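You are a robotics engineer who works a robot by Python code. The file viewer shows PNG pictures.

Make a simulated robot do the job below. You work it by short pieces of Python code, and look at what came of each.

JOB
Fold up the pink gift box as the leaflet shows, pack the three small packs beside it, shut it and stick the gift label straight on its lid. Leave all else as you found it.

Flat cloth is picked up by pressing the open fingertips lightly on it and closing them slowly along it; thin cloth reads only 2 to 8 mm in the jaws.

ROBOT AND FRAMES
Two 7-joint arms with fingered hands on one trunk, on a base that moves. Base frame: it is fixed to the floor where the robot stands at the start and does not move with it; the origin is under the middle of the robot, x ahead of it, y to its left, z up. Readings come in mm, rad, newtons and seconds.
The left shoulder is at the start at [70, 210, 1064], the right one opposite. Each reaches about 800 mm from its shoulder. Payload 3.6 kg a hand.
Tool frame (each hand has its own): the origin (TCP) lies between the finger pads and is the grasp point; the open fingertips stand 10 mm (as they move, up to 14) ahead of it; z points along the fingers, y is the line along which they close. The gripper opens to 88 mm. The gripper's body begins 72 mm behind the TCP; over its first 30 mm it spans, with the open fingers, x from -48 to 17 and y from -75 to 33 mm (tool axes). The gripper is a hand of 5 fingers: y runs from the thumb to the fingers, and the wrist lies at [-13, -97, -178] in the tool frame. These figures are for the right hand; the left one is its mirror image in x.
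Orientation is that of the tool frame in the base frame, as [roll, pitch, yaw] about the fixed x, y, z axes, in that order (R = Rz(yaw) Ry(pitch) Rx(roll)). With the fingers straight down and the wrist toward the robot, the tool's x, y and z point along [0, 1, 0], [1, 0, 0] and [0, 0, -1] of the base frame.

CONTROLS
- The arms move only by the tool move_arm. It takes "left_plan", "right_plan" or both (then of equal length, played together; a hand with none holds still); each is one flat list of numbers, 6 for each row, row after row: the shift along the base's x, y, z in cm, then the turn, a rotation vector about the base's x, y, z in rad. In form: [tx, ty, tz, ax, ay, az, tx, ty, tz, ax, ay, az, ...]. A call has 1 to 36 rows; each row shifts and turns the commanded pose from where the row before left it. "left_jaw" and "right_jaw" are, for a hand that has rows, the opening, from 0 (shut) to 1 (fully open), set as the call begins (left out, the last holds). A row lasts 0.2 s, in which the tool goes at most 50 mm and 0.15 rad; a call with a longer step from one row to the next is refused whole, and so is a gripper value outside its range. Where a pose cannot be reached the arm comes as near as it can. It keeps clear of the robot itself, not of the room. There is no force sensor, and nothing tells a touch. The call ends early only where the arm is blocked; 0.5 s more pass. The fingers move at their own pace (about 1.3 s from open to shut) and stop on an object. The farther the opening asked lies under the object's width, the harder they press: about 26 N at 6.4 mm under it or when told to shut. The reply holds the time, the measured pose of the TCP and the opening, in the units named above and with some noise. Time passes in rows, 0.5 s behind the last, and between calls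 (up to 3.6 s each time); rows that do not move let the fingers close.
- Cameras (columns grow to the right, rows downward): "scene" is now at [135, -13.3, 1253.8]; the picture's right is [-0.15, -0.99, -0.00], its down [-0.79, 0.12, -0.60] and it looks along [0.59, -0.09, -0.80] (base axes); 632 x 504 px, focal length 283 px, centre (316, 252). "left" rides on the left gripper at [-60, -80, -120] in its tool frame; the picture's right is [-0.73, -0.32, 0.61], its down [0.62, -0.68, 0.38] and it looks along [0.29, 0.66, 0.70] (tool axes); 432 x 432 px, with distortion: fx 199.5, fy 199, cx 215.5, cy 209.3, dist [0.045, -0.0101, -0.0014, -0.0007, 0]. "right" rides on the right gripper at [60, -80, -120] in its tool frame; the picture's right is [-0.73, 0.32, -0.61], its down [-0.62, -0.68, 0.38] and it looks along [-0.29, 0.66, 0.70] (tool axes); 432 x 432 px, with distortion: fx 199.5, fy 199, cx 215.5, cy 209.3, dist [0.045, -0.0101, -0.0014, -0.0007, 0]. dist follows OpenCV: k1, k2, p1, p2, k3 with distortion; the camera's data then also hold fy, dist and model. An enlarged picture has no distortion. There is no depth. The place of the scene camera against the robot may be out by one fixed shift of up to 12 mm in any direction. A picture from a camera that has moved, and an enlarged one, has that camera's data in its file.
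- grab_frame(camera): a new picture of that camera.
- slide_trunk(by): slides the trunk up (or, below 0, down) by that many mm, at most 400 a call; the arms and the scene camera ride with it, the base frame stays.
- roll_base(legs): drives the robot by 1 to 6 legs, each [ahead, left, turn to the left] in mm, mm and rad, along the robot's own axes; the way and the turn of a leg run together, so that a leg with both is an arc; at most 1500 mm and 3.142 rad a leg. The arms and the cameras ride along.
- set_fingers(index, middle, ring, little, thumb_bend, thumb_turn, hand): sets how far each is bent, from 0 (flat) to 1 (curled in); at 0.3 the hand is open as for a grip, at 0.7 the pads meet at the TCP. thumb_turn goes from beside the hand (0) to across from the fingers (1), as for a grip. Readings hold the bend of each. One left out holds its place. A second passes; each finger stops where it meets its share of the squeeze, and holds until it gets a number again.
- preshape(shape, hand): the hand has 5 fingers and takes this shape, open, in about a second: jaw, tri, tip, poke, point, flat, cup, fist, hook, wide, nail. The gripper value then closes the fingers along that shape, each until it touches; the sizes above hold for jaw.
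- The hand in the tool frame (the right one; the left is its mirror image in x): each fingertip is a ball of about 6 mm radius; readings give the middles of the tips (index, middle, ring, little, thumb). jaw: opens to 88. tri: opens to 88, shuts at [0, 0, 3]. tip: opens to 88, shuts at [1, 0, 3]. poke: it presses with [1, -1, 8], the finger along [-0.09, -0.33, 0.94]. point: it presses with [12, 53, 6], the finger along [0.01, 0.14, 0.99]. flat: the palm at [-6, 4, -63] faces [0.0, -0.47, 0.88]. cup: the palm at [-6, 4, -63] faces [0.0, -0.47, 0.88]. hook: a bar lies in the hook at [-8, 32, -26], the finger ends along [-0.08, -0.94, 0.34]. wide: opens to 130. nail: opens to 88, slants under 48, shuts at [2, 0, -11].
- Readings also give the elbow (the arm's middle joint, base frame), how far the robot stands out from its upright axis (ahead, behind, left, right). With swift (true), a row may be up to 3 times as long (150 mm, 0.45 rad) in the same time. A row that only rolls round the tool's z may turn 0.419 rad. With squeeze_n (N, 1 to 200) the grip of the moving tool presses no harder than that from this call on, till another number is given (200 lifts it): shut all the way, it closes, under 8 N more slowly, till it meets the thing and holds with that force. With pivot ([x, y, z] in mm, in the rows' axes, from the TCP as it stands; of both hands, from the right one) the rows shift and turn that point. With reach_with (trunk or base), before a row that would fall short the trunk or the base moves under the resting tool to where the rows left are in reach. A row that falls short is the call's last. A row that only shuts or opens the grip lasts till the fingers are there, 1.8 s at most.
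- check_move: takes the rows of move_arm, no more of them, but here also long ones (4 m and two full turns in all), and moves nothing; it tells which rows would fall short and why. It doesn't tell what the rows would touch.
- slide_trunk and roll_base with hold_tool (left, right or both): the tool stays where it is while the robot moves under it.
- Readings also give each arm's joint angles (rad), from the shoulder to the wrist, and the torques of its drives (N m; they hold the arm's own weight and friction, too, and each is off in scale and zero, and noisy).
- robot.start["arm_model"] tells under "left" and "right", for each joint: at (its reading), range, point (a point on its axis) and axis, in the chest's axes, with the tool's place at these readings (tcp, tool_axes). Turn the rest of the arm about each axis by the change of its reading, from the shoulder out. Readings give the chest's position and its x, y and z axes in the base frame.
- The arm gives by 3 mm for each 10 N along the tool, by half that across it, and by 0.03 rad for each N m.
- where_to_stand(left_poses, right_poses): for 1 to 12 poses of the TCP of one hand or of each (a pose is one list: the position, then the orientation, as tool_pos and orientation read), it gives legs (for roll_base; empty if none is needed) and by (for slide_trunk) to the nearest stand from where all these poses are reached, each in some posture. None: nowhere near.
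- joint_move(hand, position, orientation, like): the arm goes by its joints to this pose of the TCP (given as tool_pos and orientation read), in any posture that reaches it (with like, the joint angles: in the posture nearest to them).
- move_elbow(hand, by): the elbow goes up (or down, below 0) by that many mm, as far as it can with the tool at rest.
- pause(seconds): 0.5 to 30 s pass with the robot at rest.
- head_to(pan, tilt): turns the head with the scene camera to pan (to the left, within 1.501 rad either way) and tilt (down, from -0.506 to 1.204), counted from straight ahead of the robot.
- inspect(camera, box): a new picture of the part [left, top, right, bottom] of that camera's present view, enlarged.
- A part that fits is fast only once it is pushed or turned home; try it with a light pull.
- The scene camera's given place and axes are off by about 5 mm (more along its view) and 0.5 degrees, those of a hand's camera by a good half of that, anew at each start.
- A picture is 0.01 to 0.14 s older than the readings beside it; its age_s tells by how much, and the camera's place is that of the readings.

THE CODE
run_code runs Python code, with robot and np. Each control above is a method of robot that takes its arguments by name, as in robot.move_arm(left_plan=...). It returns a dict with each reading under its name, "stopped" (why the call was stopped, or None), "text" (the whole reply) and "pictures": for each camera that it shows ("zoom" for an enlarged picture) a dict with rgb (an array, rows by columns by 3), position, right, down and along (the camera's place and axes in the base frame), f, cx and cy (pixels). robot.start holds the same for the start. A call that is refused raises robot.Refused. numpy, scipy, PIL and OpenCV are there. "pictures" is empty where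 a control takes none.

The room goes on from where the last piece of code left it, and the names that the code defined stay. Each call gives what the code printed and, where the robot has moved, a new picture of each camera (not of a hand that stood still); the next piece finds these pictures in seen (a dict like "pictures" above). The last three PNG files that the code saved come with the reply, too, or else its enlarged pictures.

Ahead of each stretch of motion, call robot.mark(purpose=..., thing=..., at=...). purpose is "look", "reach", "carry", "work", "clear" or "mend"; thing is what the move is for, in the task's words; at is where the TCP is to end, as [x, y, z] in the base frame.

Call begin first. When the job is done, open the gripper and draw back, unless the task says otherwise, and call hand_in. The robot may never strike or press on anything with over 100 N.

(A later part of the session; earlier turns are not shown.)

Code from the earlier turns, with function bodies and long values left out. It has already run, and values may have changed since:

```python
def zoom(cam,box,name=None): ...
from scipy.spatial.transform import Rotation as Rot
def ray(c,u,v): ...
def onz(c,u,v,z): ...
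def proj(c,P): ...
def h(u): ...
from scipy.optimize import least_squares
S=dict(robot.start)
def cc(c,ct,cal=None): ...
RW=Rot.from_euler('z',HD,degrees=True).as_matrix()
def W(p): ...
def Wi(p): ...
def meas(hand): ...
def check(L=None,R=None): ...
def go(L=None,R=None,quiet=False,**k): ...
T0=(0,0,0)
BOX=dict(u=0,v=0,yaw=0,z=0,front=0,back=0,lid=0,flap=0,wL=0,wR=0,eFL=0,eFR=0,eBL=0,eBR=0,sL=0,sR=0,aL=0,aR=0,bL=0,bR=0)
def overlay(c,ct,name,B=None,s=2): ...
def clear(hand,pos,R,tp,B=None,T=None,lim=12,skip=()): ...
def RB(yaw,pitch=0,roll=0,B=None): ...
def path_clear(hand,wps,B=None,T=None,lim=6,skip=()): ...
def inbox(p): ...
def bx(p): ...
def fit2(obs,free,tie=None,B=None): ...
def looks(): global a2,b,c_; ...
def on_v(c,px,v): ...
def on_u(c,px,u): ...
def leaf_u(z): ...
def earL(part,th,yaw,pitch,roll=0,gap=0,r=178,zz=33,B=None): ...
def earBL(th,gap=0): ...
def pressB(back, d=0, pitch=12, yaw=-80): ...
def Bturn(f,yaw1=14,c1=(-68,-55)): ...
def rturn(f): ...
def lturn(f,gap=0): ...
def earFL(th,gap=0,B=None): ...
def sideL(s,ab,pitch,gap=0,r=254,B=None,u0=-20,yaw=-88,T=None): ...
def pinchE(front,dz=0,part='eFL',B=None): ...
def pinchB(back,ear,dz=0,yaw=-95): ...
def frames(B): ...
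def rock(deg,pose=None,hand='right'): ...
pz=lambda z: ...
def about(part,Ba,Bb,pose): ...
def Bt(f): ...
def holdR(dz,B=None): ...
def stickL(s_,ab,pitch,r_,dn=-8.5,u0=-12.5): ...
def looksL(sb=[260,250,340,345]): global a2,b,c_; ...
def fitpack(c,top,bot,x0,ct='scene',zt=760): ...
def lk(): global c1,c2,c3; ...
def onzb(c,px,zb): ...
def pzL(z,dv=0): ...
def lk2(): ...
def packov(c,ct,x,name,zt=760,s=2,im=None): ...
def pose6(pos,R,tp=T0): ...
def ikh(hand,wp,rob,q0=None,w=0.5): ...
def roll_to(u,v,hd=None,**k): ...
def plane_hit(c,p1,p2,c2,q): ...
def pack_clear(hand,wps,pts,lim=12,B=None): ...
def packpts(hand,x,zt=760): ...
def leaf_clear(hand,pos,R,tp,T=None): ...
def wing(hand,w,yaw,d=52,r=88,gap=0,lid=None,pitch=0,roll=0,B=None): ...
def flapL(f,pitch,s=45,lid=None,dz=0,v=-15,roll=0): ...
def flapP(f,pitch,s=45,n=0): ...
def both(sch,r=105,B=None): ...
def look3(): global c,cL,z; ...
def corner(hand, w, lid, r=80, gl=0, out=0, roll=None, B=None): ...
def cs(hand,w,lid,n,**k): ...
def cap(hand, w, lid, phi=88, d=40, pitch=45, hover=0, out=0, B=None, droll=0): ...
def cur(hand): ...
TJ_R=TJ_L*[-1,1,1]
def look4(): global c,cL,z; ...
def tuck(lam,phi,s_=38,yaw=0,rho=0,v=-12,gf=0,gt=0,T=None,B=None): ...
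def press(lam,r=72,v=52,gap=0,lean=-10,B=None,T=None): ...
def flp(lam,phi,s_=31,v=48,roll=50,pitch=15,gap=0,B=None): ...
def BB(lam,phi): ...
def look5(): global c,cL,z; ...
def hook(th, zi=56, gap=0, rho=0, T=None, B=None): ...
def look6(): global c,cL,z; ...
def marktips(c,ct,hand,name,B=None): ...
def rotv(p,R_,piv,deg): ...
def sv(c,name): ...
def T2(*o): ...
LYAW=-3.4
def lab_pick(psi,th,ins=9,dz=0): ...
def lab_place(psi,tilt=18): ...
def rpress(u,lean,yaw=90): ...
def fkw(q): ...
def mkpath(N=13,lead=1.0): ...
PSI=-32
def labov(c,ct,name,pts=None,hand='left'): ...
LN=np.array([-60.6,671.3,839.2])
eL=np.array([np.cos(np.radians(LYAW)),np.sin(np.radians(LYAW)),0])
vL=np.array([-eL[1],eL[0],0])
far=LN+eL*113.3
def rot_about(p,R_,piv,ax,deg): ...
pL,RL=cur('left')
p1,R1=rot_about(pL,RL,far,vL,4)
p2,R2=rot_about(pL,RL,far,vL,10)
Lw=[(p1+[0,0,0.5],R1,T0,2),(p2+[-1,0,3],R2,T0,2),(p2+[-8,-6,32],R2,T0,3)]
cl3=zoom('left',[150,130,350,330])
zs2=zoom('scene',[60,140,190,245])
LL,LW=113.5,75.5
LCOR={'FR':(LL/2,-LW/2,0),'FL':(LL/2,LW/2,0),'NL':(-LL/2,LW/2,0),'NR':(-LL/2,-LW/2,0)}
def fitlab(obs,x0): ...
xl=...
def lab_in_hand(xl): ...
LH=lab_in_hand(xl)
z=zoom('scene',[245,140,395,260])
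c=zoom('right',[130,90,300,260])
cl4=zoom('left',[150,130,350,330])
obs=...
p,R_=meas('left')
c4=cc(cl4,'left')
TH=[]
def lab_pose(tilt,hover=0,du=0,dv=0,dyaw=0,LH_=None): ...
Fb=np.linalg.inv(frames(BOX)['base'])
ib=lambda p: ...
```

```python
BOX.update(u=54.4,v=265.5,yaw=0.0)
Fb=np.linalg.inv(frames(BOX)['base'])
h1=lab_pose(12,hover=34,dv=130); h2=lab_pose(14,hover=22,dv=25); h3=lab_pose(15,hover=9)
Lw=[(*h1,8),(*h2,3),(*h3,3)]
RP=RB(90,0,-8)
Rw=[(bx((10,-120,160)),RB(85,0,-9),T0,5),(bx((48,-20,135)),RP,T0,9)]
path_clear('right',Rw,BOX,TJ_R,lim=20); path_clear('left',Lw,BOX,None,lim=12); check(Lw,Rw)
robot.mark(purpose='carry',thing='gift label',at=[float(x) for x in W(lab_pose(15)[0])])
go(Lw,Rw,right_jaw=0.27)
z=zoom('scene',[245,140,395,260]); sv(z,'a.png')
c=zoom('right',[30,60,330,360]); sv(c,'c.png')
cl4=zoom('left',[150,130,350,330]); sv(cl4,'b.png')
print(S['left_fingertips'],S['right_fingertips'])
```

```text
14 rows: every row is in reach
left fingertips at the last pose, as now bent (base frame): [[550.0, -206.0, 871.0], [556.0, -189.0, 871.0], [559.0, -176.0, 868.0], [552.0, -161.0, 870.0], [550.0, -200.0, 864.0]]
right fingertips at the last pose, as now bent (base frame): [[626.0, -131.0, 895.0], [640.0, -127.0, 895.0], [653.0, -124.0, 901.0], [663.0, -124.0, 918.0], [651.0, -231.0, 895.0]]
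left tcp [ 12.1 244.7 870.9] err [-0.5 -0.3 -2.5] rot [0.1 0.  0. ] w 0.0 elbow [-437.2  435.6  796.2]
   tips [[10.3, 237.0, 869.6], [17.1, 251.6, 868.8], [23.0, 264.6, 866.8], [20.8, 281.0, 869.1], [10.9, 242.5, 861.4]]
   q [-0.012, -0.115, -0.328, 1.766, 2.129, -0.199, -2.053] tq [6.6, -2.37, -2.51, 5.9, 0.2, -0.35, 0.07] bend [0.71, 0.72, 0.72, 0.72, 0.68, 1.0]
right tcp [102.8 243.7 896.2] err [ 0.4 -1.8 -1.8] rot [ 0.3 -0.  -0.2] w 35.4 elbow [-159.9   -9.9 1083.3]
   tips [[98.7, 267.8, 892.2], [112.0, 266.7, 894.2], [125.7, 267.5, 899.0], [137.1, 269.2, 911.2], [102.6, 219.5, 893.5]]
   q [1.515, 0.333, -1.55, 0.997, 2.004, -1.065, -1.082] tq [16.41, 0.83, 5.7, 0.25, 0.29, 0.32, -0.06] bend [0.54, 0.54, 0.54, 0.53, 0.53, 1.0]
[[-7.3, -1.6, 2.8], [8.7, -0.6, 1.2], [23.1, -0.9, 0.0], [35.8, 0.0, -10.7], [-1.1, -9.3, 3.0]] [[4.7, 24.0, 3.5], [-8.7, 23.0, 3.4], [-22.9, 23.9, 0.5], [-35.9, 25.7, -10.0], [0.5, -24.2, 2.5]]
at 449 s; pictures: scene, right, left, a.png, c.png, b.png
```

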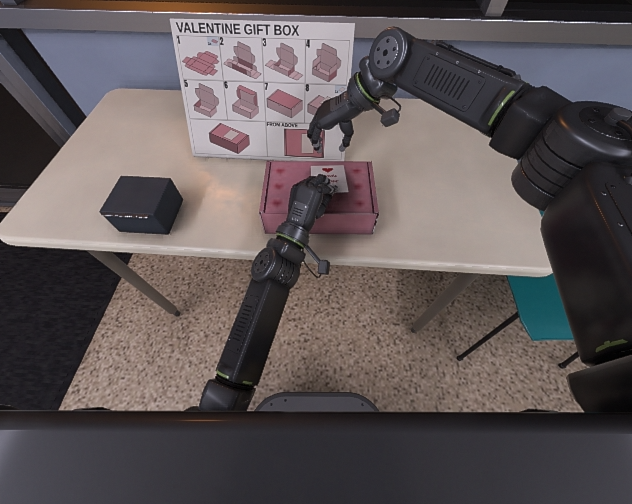

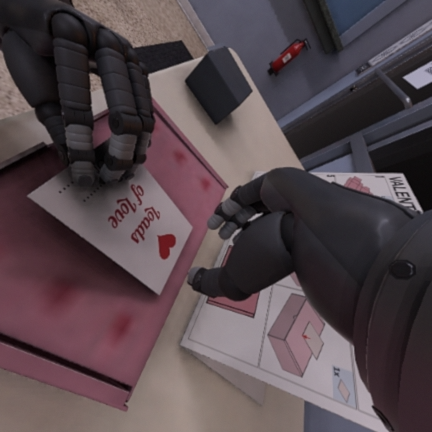

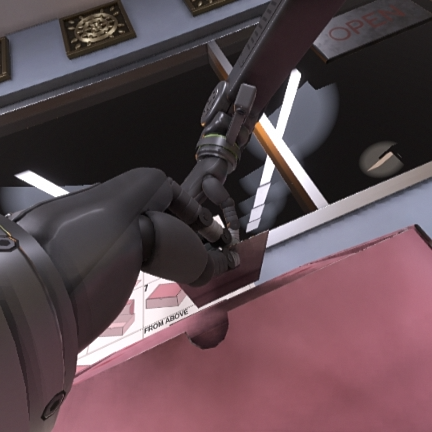

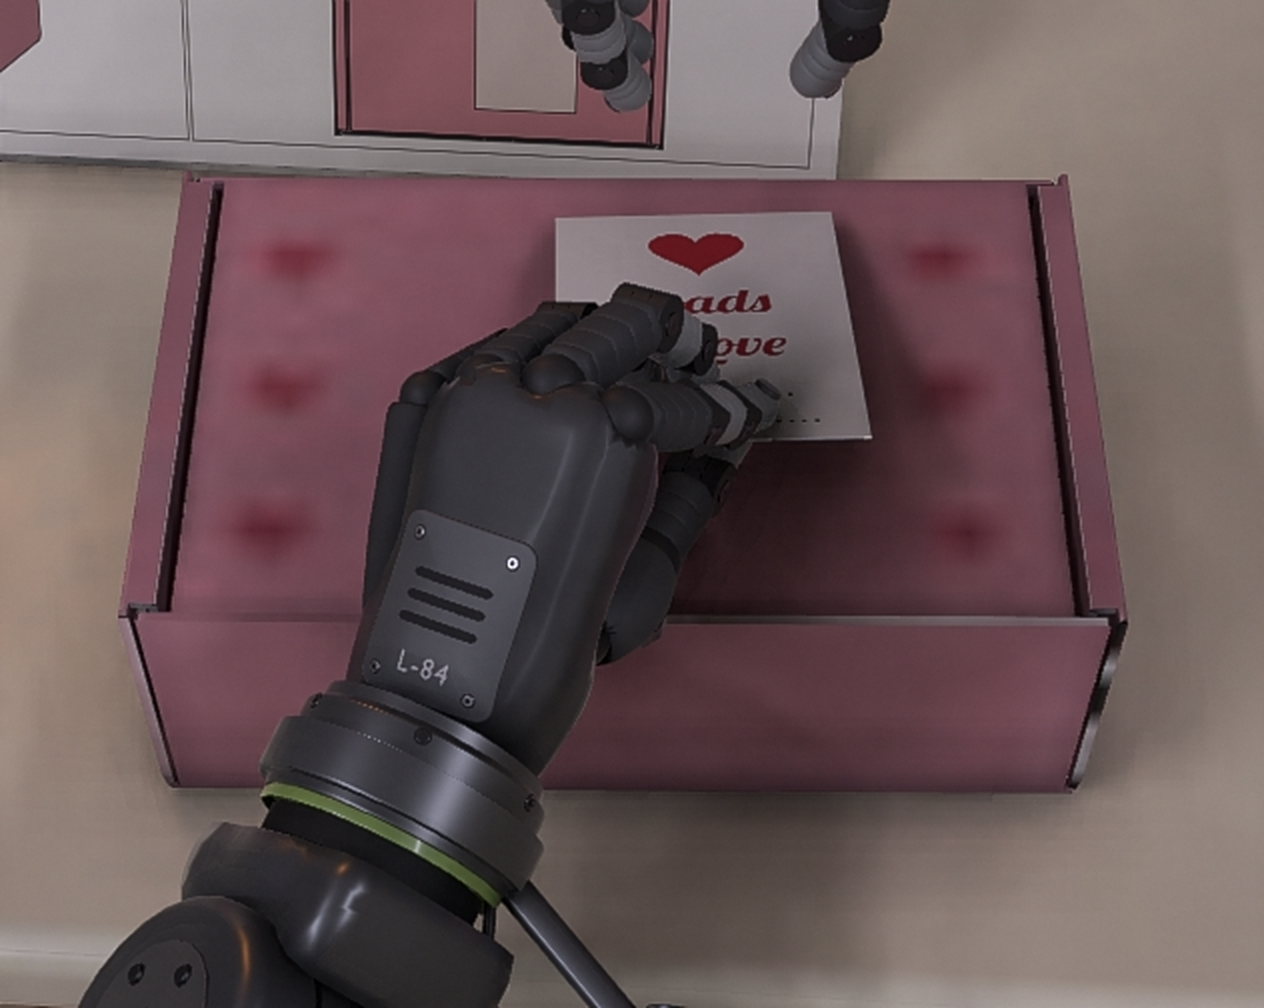

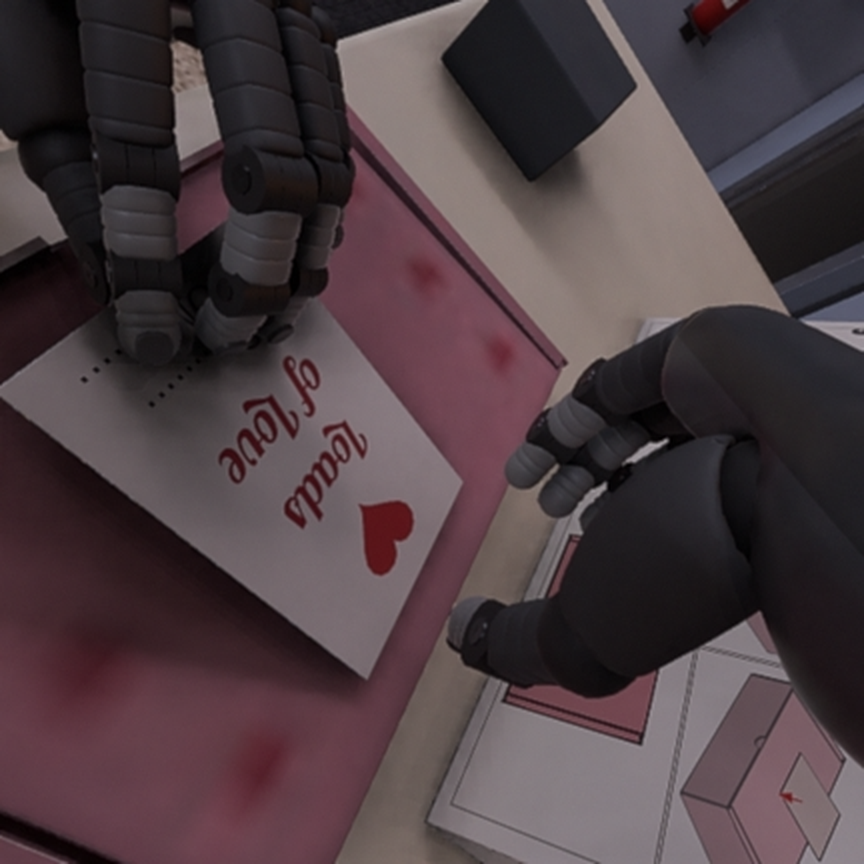

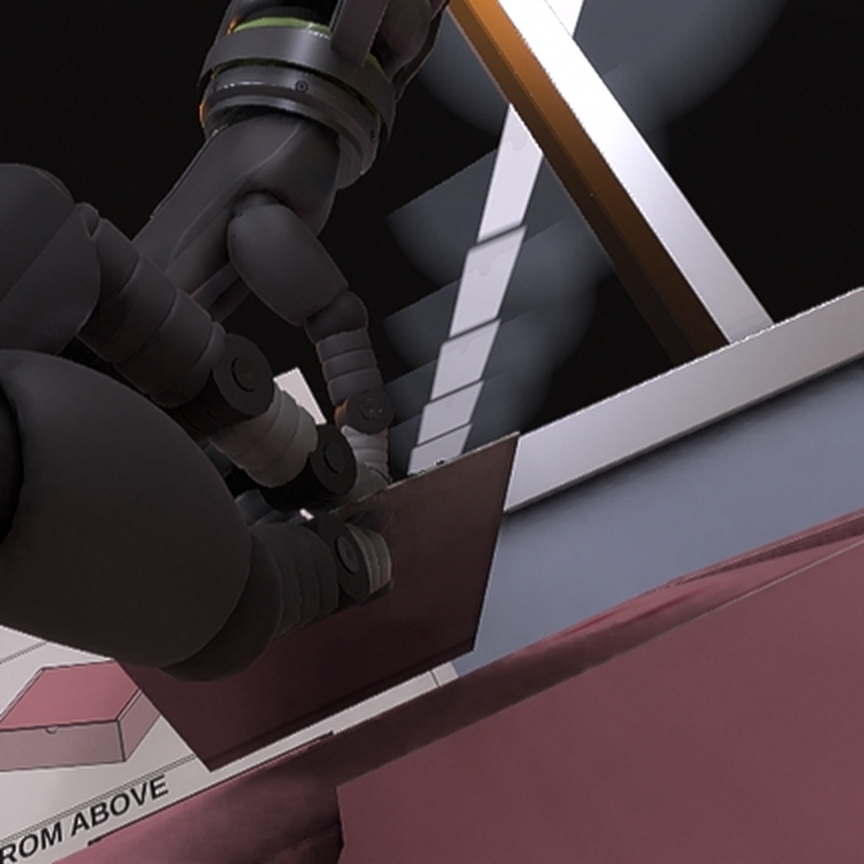

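```python
cw=zoom('right',[0,130,300,430]); sv(cw,'c.png')
zs=zoom('scene',[295,150,365,205]); sv(zs,'a.png')
```

```text
at 449 s; pictures: c.png, a.png
```

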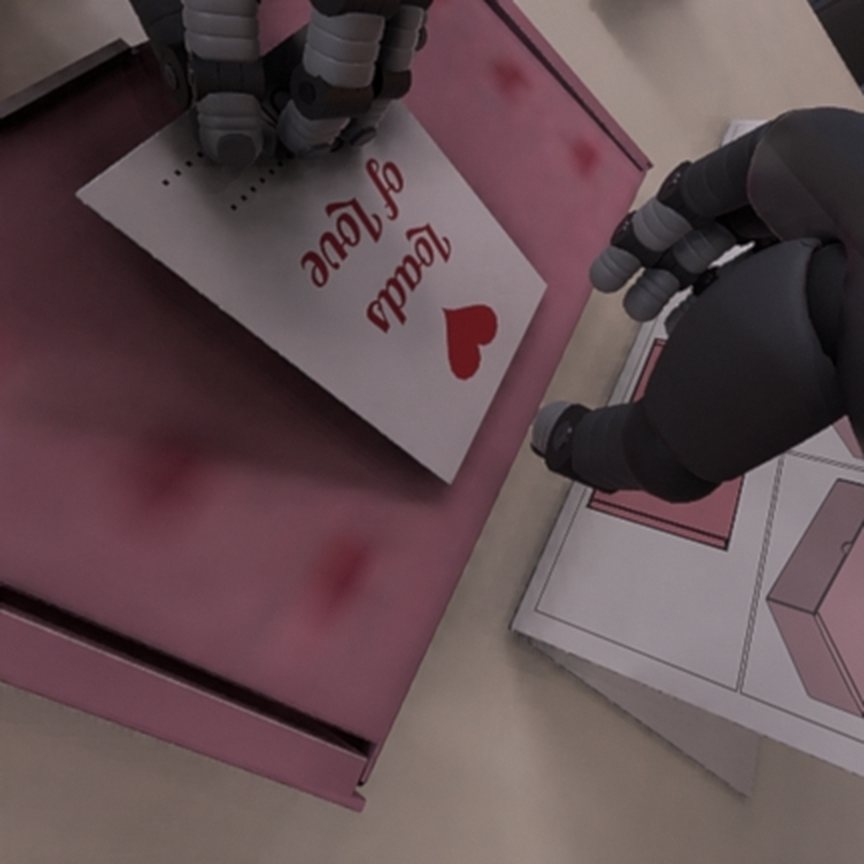

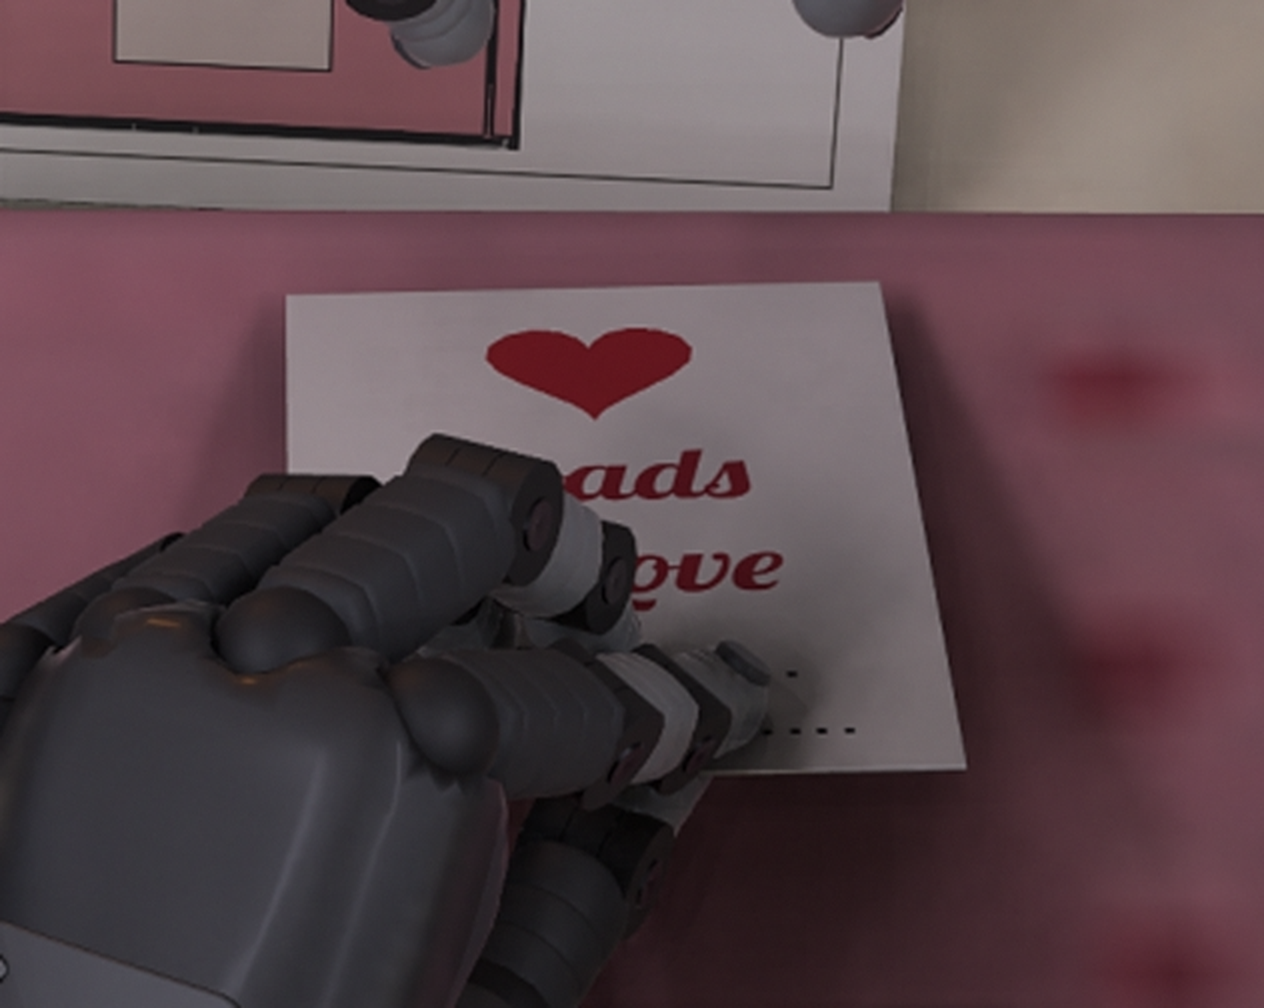

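```python
cS=cc(z,'scene'); cSz=cc(zs,'scene'); cR=cc(cw,'right'); cLf=cc(cl4,'left')
# lid back corners (top, outer) triangulated, and label corners triangulated, with the same two cameras
pts={'lidBL':T2((cS,226,180),(cR,640,176)),'lidBR':T2((cS,1027,183),(cR,377,744)),'wallBL':T2((cS,190,173),(cR,651,165)),'wallBR':T2((cS,1066,175),(cR,364,806)),
'FL':T2((cSz,286,295),(cR,547,286)),'FR':T2((cSz,880,282),(cR,450,485)),'NR':T2((cSz,966,768),(cR,76,194))}
for k,v in pts.items(): print(k,ib(v[0]).round(1),v[1])
for k,px in (('frontL',(139,617)),('frontR',(1110,620))): print(k,ib(Wi(onz(cS,h(px[0]),h(px[1]),763+71))).round(1))
for k,px in (('lidBL',(226,180)),('lidBR',(1027,183)),('lidFL',(171,612)),('lidFR',(1074,614))): print(k,ib(Wi(onz(cS,h(px[0]),h(px[1]),763+(73 if 'B' in k else 67)))).round(1))
xl=fitlab([(cl4,'left','NR',(518,433)),(cl4,'left','FR',(473,650)),(cl4,'left','FL',(211,771)),(zs,'scene','FR',(880,282)),(zs,'scene','FL',(286,295)),(zs,'scene','NR',(966,768)),(cw,'right','FL',(547,286)),(cw,'right','FR',(450,485)),(cw,'right','NR',(76,194))],[55,245,858,0,15,0])
Q=Rot.from_euler('xyz',xl[3:],degrees=True).as_matrix()
for k in LCOR: print(k,ib(xl[:3]+Q@np.array(LCOR[k])).round(1))
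```

```text
lidBL [ 73.9 112.2  74.8] [0.1, 0.1]
lidBR [  72.8 -111.    76. ] [1.8, 1.8]
wallBL [ 75.8 122.4  76.1] [0.5, 0.5]
wallBR [  77.4 -122.    74.8] [2.3, 2.3]
FL [53.  19.7 81.1] [1.1, 1.1]
FR [ 54.6 -55.5  82.2] [1.6, 1.6]
NR [-53.3 -57.6 107.6] [1.8, 1.8]
frontL [-80.3 120.9  71. ]
frontR [ -80.4 -120.4   71. ]
lidBL [ 75.9 112.5  73. ]
lidBR [  75.3 -113.3   73. ]
lidFL [-75.4 114.   67. ]
lidFR [ -75.3 -112.6   67. ]
label [ 54.9 247.4 857.7  -0.4  14.6   1.3] res [ 0.5  0.3  0.7  0.1  1.4  0.4 -2.4 -1.2 -1.9 -1.3 -2.  -2.  -0.3  0.5 -0.7  0.9 -2.3 -0.3]
FR [ 56.3 -54.5  80.6]
FL [54.5 20.9 80. ]
NL [-55.3  18.4 108.7]
NR [-53.4 -57.1 109.3]
at 449 s; pictures: none, as the robot has not moved
```

```python
pL,RL=cur('left'); pR,RR=cur('right')
p1,R1=rot_about(pL,RL,xl[:3],np.array([0,0,1.]),-1.2)
p1=p1+[1.7,-1.0,0]
Lw=[(p1+[0,0,-3],R1,T0,2),(p1+[0,0,-7.3],R1,T0,3)]
Rw=[(pR+[0.5,1.5,-25],RR,T0,4),(pR+[0.5,1.5,-42],RR,T0,2),(pR+[0.5,1.5,-48.3],RR,T0,3)]
check(Lw,Rw)
robot.mark(purpose='carry',thing='gift label: far edge onto the lid, pinned by the right hand',at=[float(x) for x in W(Lw[-1][0])])
go(Lw,Rw)
z=zoom('scene',[245,140,395,260]); sv(z,'a.png')
cw=zoom('right',[0,130,300,430]); sv(cw,'c.png')
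cl4=zoom('left',[150,130,350,330]); sv(cl4,'b.png')
```

```text
9 rows: every row is in reach
left fingertips at the last pose, as now bent (base frame): [[552.0, -205.0, 863.0], [557.0, -190.0, 863.0], [560.0, -176.0, 861.0], [555.0, -160.0, 863.0], [552.0, -200.0, 855.0]]
right fingertips at the last pose, as now bent (base frame): [[632.0, -156.0, 845.0], [645.0, -154.0, 846.0], [658.0, -150.0, 851.0], [669.0, -146.0, 863.0], [646.0, -202.0, 846.0]]
left tcp [ 13.  246.3 865.2] err [-1.2  1.5 -0.9] rot [0.2 0.  0.2] w 0.0 elbow [-428.5  448.8  796.3]
   tips [[10.7, 239.0, 864.7], [18.4, 252.6, 864.9], [24.4, 266.8, 862.2], [22.4, 282.5, 863.4], [11.8, 244.2, 855.7]]
   q [0.007, -0.073, -0.351, 1.742, 2.29, -0.197, -2.171] tq [7.2, -3.27, -2.12, 5.73, 0.27, -0.62, 0.07] bend [0.71, 0.72, 0.72, 0.72, 0.68, 1.0]
right tcp [103.4 245.7 850.3] err [ 0.5 -1.3  0.6] rot [ 0.4 -0.1 -0.2] w 35.4 elbow [-161.    -1.8 1063. ]
   tips [[99.5, 268.5, 847.4], [112.6, 268.7, 848.3], [126.3, 269.5, 853.2], [137.7, 271.2, 865.4], [103.2, 221.6, 847.6]]
   q [1.447, 0.309, -1.585, 0.948, 2.019, -0.998, -1.148] tq [14.21, 0.07, 4.7, -0.15, 0.06, 0.1, -0.16] bend [0.54, 0.54, 0.54, 0.53, 0.53, 1.0]
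at 451 s; pictures: scene, right, left, a.png, c.png, b.png
```

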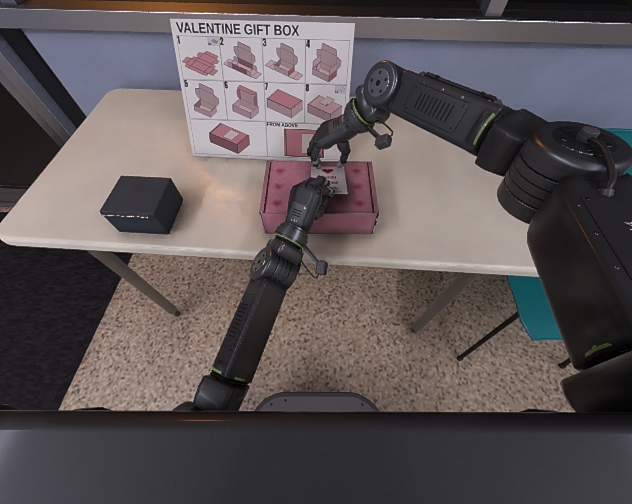

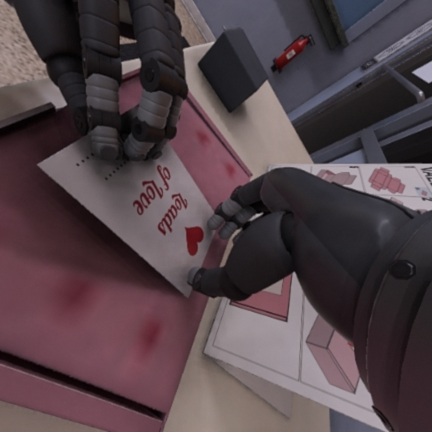

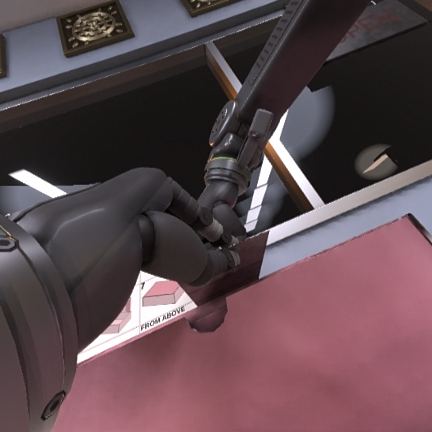

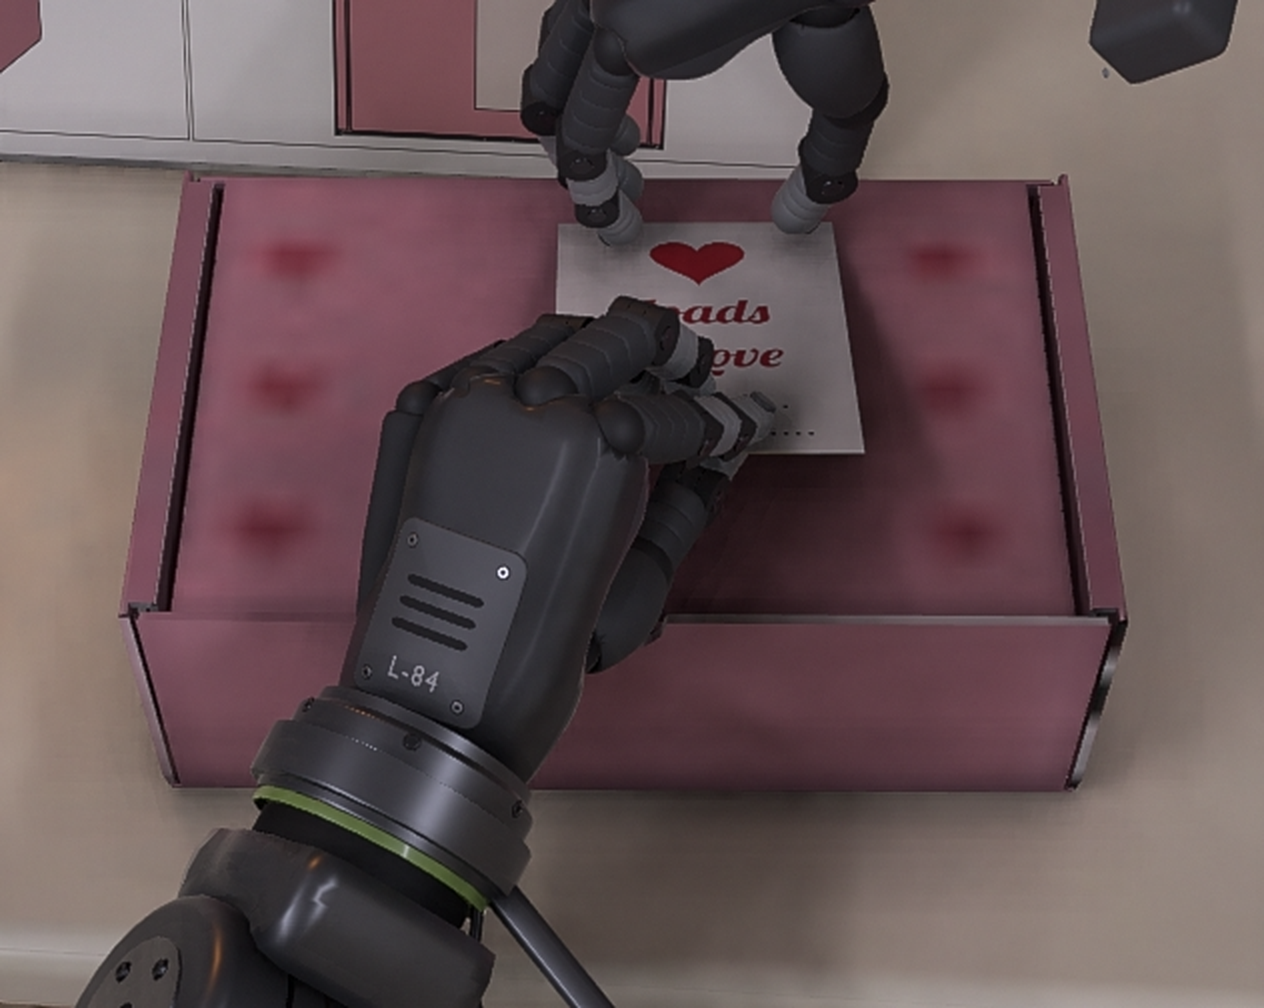

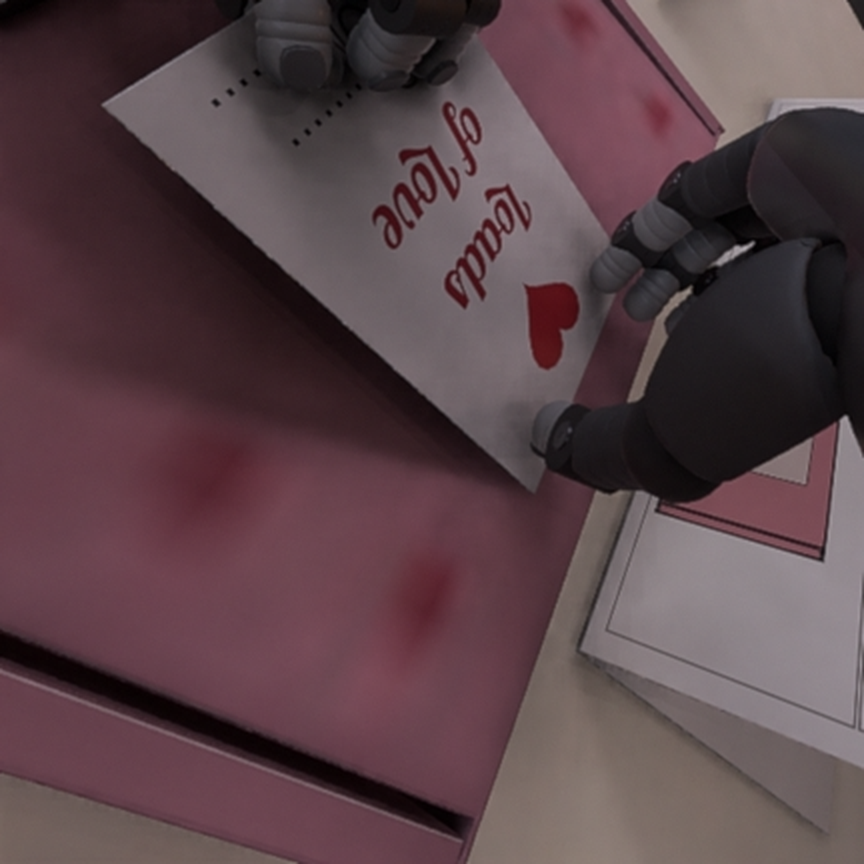

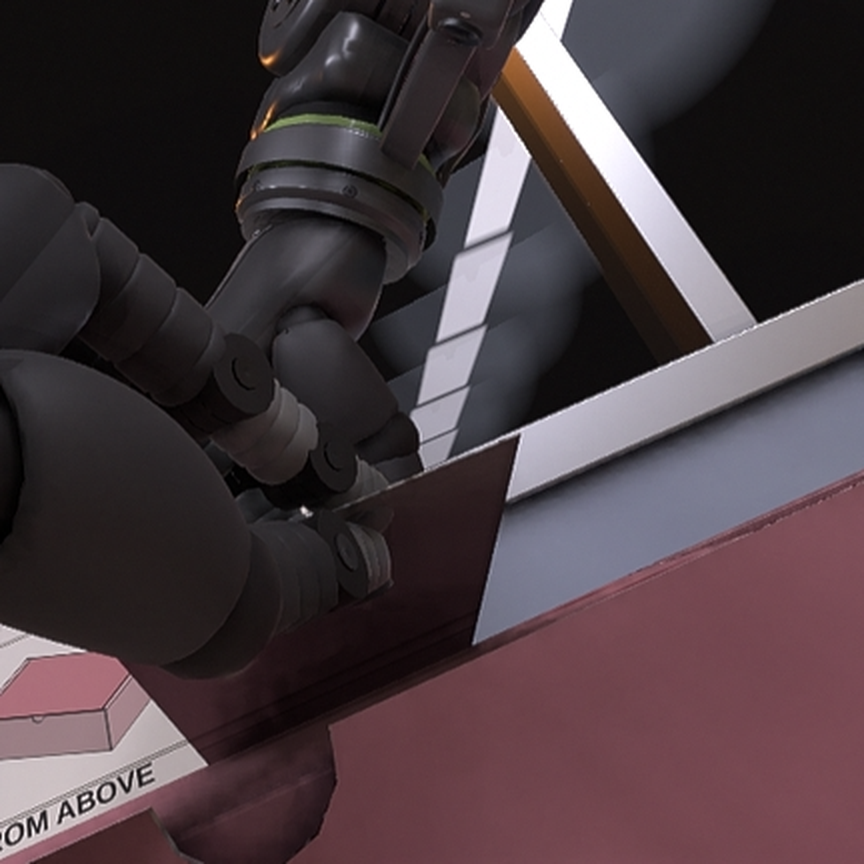

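```python
cS=cc(z,'scene'); cR=cc(cw,'right')
pts={'lidBR':T2((cS,1027,183),(cR,473,818)),'lidBL':T2((cS,226,180),(cR,712,143)),'FR':T2((cS,832,222),(cR,534,492)),'NR':T2((cS,864,453),(cR,103,104))}
for k,v in pts.items(): print(k,ib(v[0]).round(1),v[1])
zf=ib(pts['FR'][0])[2]
print('FL',ib(Wi(onz(cS,h(558),h(224),763+zf))).round(1),'FR',ib(Wi(onz(cS,h(832),h(222),763+zf))).round(1))
cz=zoom('right',[165,235,235,310]); sv(cz,'a.png')
```

```text
lidBR [  67.5 -109.5   81.1] [2.2, 2.2]
lidBL [ 74.3 112.4  74.6] [0.3, 0.3]
FR [ 52.6 -55.9  80.7] [1.6, 1.6]
NR [-52.5 -56.  101.8] [2.2, 2.2]
FL [49.5 18.4 80.7] FR [ 50.5 -56.6  80.7]
at 451 s; pictures: a.png
```

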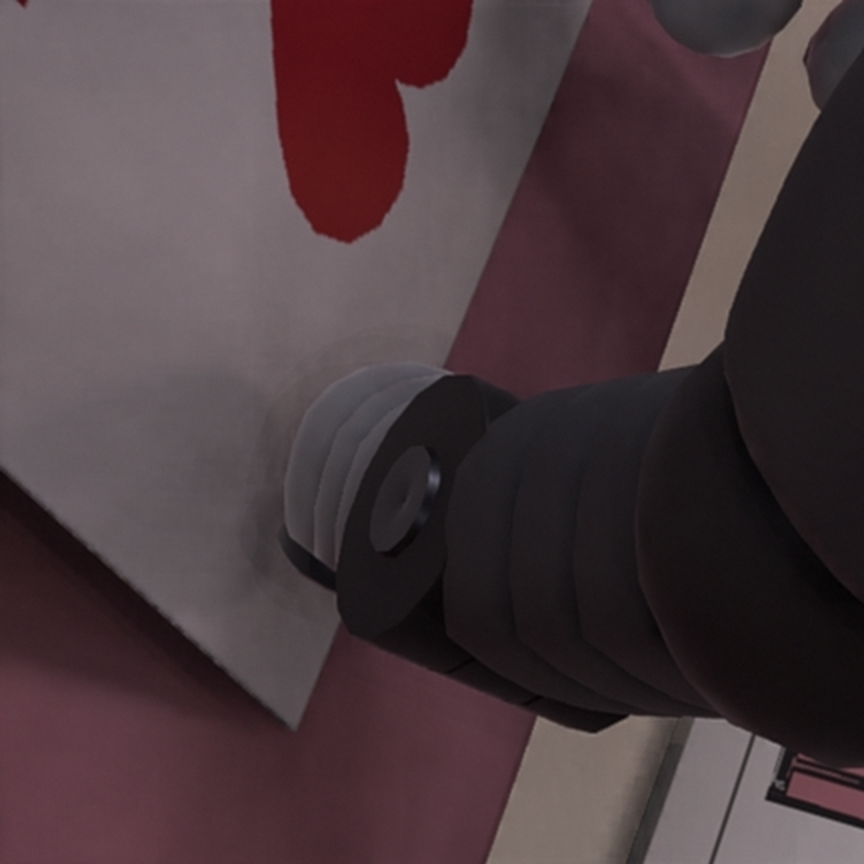

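```python
pL,RL=cur('left'); pR,RR=cur('right')
robot.mark(purpose='work',thing='gift label: pin its far end',at=[float(x) for x in W(pR+[0,0,-6])])
go(None,[(pR+[0,0,-3.5],RR,T0,2)],quiet=True)
Lw=[(pL,RL,T0,2),(pL+[-24,1,-1],RL,T0,5),(pL+[-75,30,10],RL,T0,4)]
Rw=[(pR+[0,0,-3.5],RR,T0,3),(pR+[0,0,-6.5],RR,T0,4)]
check(Lw,Rw)
robot.mark(purpose='clear',thing='gift label',at=[float(x) for x in W(Lw[-1][0])])
go(Lw,Rw,left_jaw=0.08)
z=zoom('scene',[245,140,395,260]); sv(z,'a.png')
cw=zoom('right',[0,100,300,400]); sv(cw,'c.png')
```

```text
11 rows: every row is in reach
left fingertips at the last pose, as now bent (base frame): [[472.0, -192.0, 873.0], [478.0, -176.0, 874.0], [481.0, -162.0, 871.0], [476.0, -146.0, 873.0], [473.0, -186.0, 866.0]]
right fingertips at the last pose, as now bent (base frame): [[632.0, -157.0, 838.0], [645.0, -154.0, 840.0], [658.0, -150.0, 845.0], [669.0, -146.0, 856.0], [646.0, -202.0, 839.0]]
left tcp [-62.4 273.8 873.1] err [-1.6 -1.1 -3. ] rot [0.1 0.  0.3] w 11.1 elbow [-498.9  489.1  796.9]
   tips [[-59.1, 267.6, 883.3], [-52.3, 279.7, 881.3], [-47.3, 293.5, 881.1], [-48.7, 309.5, 883.2], [-65.7, 273.5, 860.7]]
   q [-0.216, 0.052, -0.382, 2.028, 2.32, -0.147, -2.175] tq [3.26, -1.27, -1.45, 5.49, 0.1, -0.57, -0.02] bend [0.65, 0.66, 0.65, 0.66, 0.65, 1.0]
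right tcp [102.9 247.  846.2] err [-0. -0.  3.] rot [ 0.7 -0.  -0.2] w 35.3 elbow [-162.6   -2.5 1062.1]
   tips [[98.3, 270.4, 842.2], [112.0, 270.0, 844.3], [125.7, 270.8, 849.2], [137.1, 272.4, 861.4], [103.4, 221.6, 843.3]]
   q [1.435, 0.305, -1.578, 0.937, 2.019, -0.997, -1.159] tq [10.16, 1.07, 2.14, 0.01, -0.55, -0.37, -0.2] bend [0.54, 0.54, 0.54, 0.53, 0.53, 1.0]
at 456 s; pictures: scene, right, left, a.png, c.png
```

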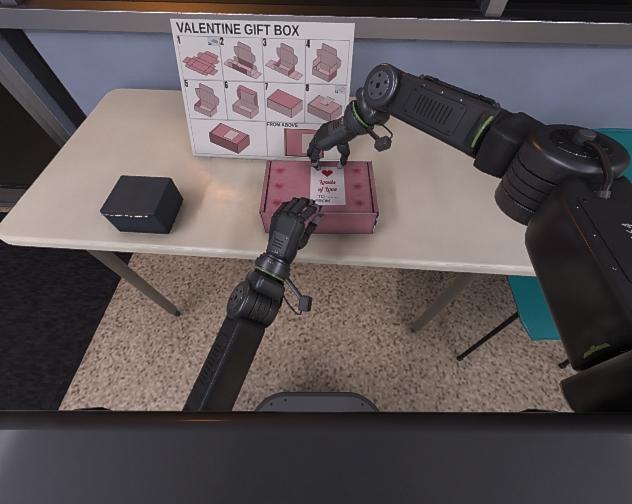

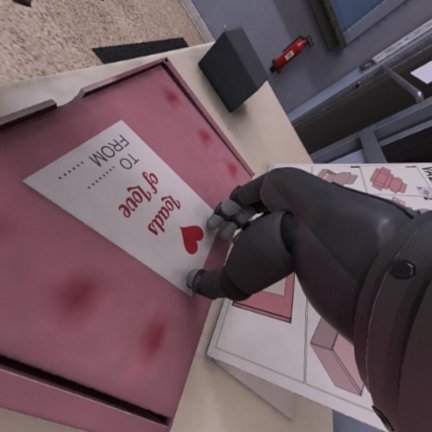

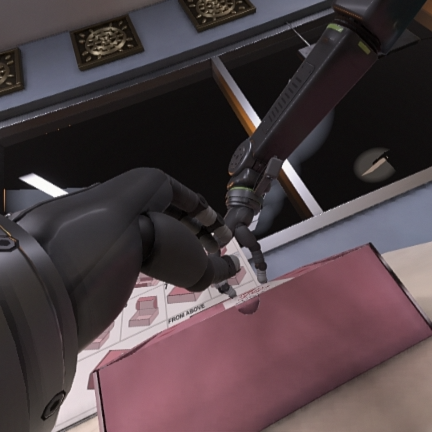

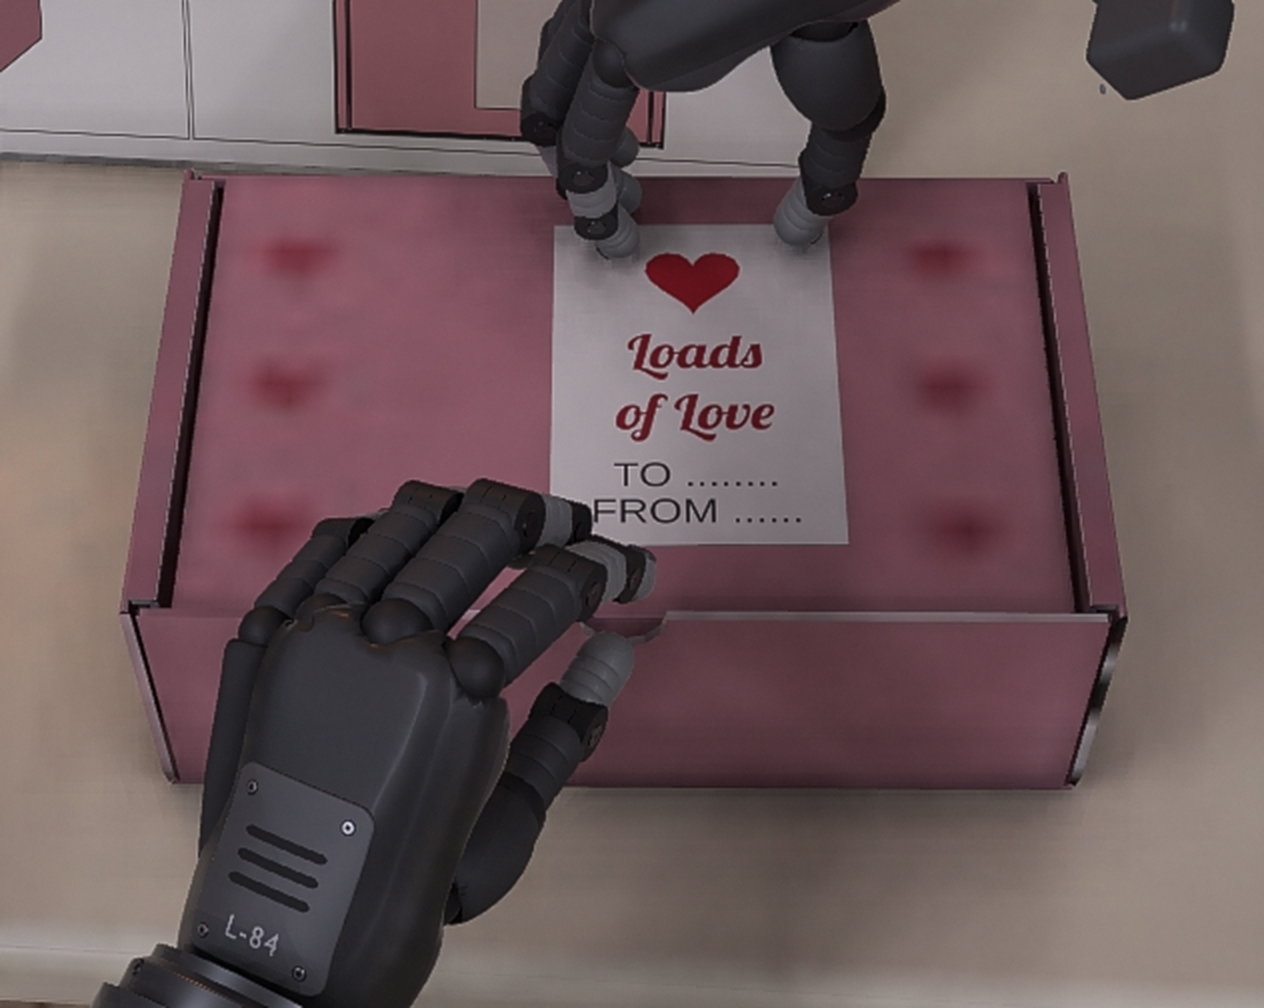

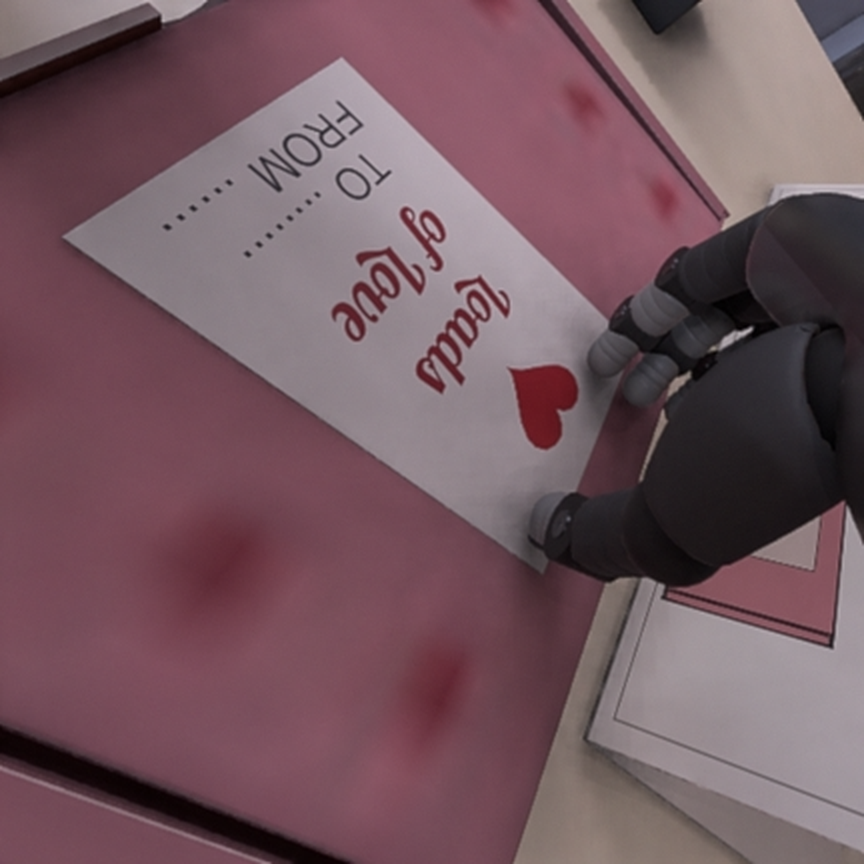

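```python
cS=cc(z,'scene')
def onlid(c_,px,dz=0):
    q=ib(Wi(onz(c_,h(px[0]),h(px[1]),763+73)))
    for _ in range(4): q=ib(Wi(onz(c_,h(px[0]),h(px[1]),763+73.5+dz-(76-q[0])*0.052)))
    return q
for k,px,dz in (('FL',(555,226),0.8),('FR',(828,224),0.8),('NR',(848,543),0.8),('lidBL',(224,178),0),('lidBR',(1027,181),0)): print(k,onlid(cS,px,dz).round(1))
pL,RL=cur('left'); pR,RR=cur('right'); R3=RB(90,0,-4)
def at(u,dz): return (np.array([pR[0]+(u-48.5),pR[1],pR[2]-(48.5-u)*0.052+dz]),R3,T0)
Rw=[(pR+[0,0,13],RR,T0,2),(*at(4,12),2),(*at(3,3),1),(*at(3,-1.5),2),(*at(3,-1.5),2),(*at(2,13),2),(*at(-41,12),2),(*at(-42,3),1),(*at(-42,-1.5),2),(*at(-42,-1.5),1)]
Lw=[(np.array([-150,420,880.]),RL,T0,6)]
check(Lw,Rw)
robot.mark(purpose='work',thing='gift label: press it down',at=[float(x) for x in W(Rw[-1][0])])
go(Lw,Rw,left_jaw=0.6)
z=zoom('scene',[245,140,395,260]); sv(z,'a.png')
```

```text
FL [56.3 19.5 73.3]
FR [ 57.3 -56.4  73.3]
NR [-53.8 -57.   67.6]
lidBL [ 75.3 113.3  73.5]
lidBR [  74.8 -113.3   73.4]
17 rows: every row is in reach
left fingertips at the last pose, as now bent (base frame): [[362.0, -65.0, 889.0], [367.0, -52.0, 887.0], [369.0, -38.0, 887.0], [363.0, -22.0, 889.0], [355.0, -60.0, 867.0]]
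right fingertips at the last pose, as now bent (base frame): [[543.0, -174.0, 831.0], [557.0, -172.0, 833.0], [570.0, -168.0, 837.0], [581.0, -164.0, 848.0], [557.0, -221.0, 832.0]]
left tcp [-150.9  419.6  878.8] err [-0.9 -0.4 -1.2] rot [0.1 0.  0.3] w 79.1 elbow [-611.3  554.3  843.3]
   tips [[-135.7, 411.8, 920.5], [-129.6, 425.1, 918.6], [-124.5, 438.0, 918.3], [-129.7, 455.1, 918.9], [-163.6, 420.3, 834.4]]
   q [-0.62, 0.241, 0.042, 2.285, 2.445, -0.431, -2.0] tq [-0.22, 3.37, -0.5, 5.69, 0.38, -0.36, 0.01] bend [0.34, 0.35, 0.35, 0.35, 0.33, 0.98]
right tcp [ 11.8 245.8 843.3] err [-0.6 -1.2  6.3] rot [ 0.3 -0.3 -0.2] w 33.1 elbow [-182.   -69.2 1069.7]
   tips [[6.9, 269.2, 839.5], [20.8, 268.8, 840.7], [34.7, 269.6, 844.7], [46.9, 271.3, 856.1], [13.0, 221.8, 839.9]]
   q [1.471, 0.531, -1.676, 1.464, 1.908, -0.862, -0.824] tq [7.12, -0.27, 0.47, 0.06, -0.47, -0.8, -0.21] bend [0.55, 0.54, 0.54, 0.53, 0.56, 1.0]
at 460 s; pictures: scene, right, left, a.png
```

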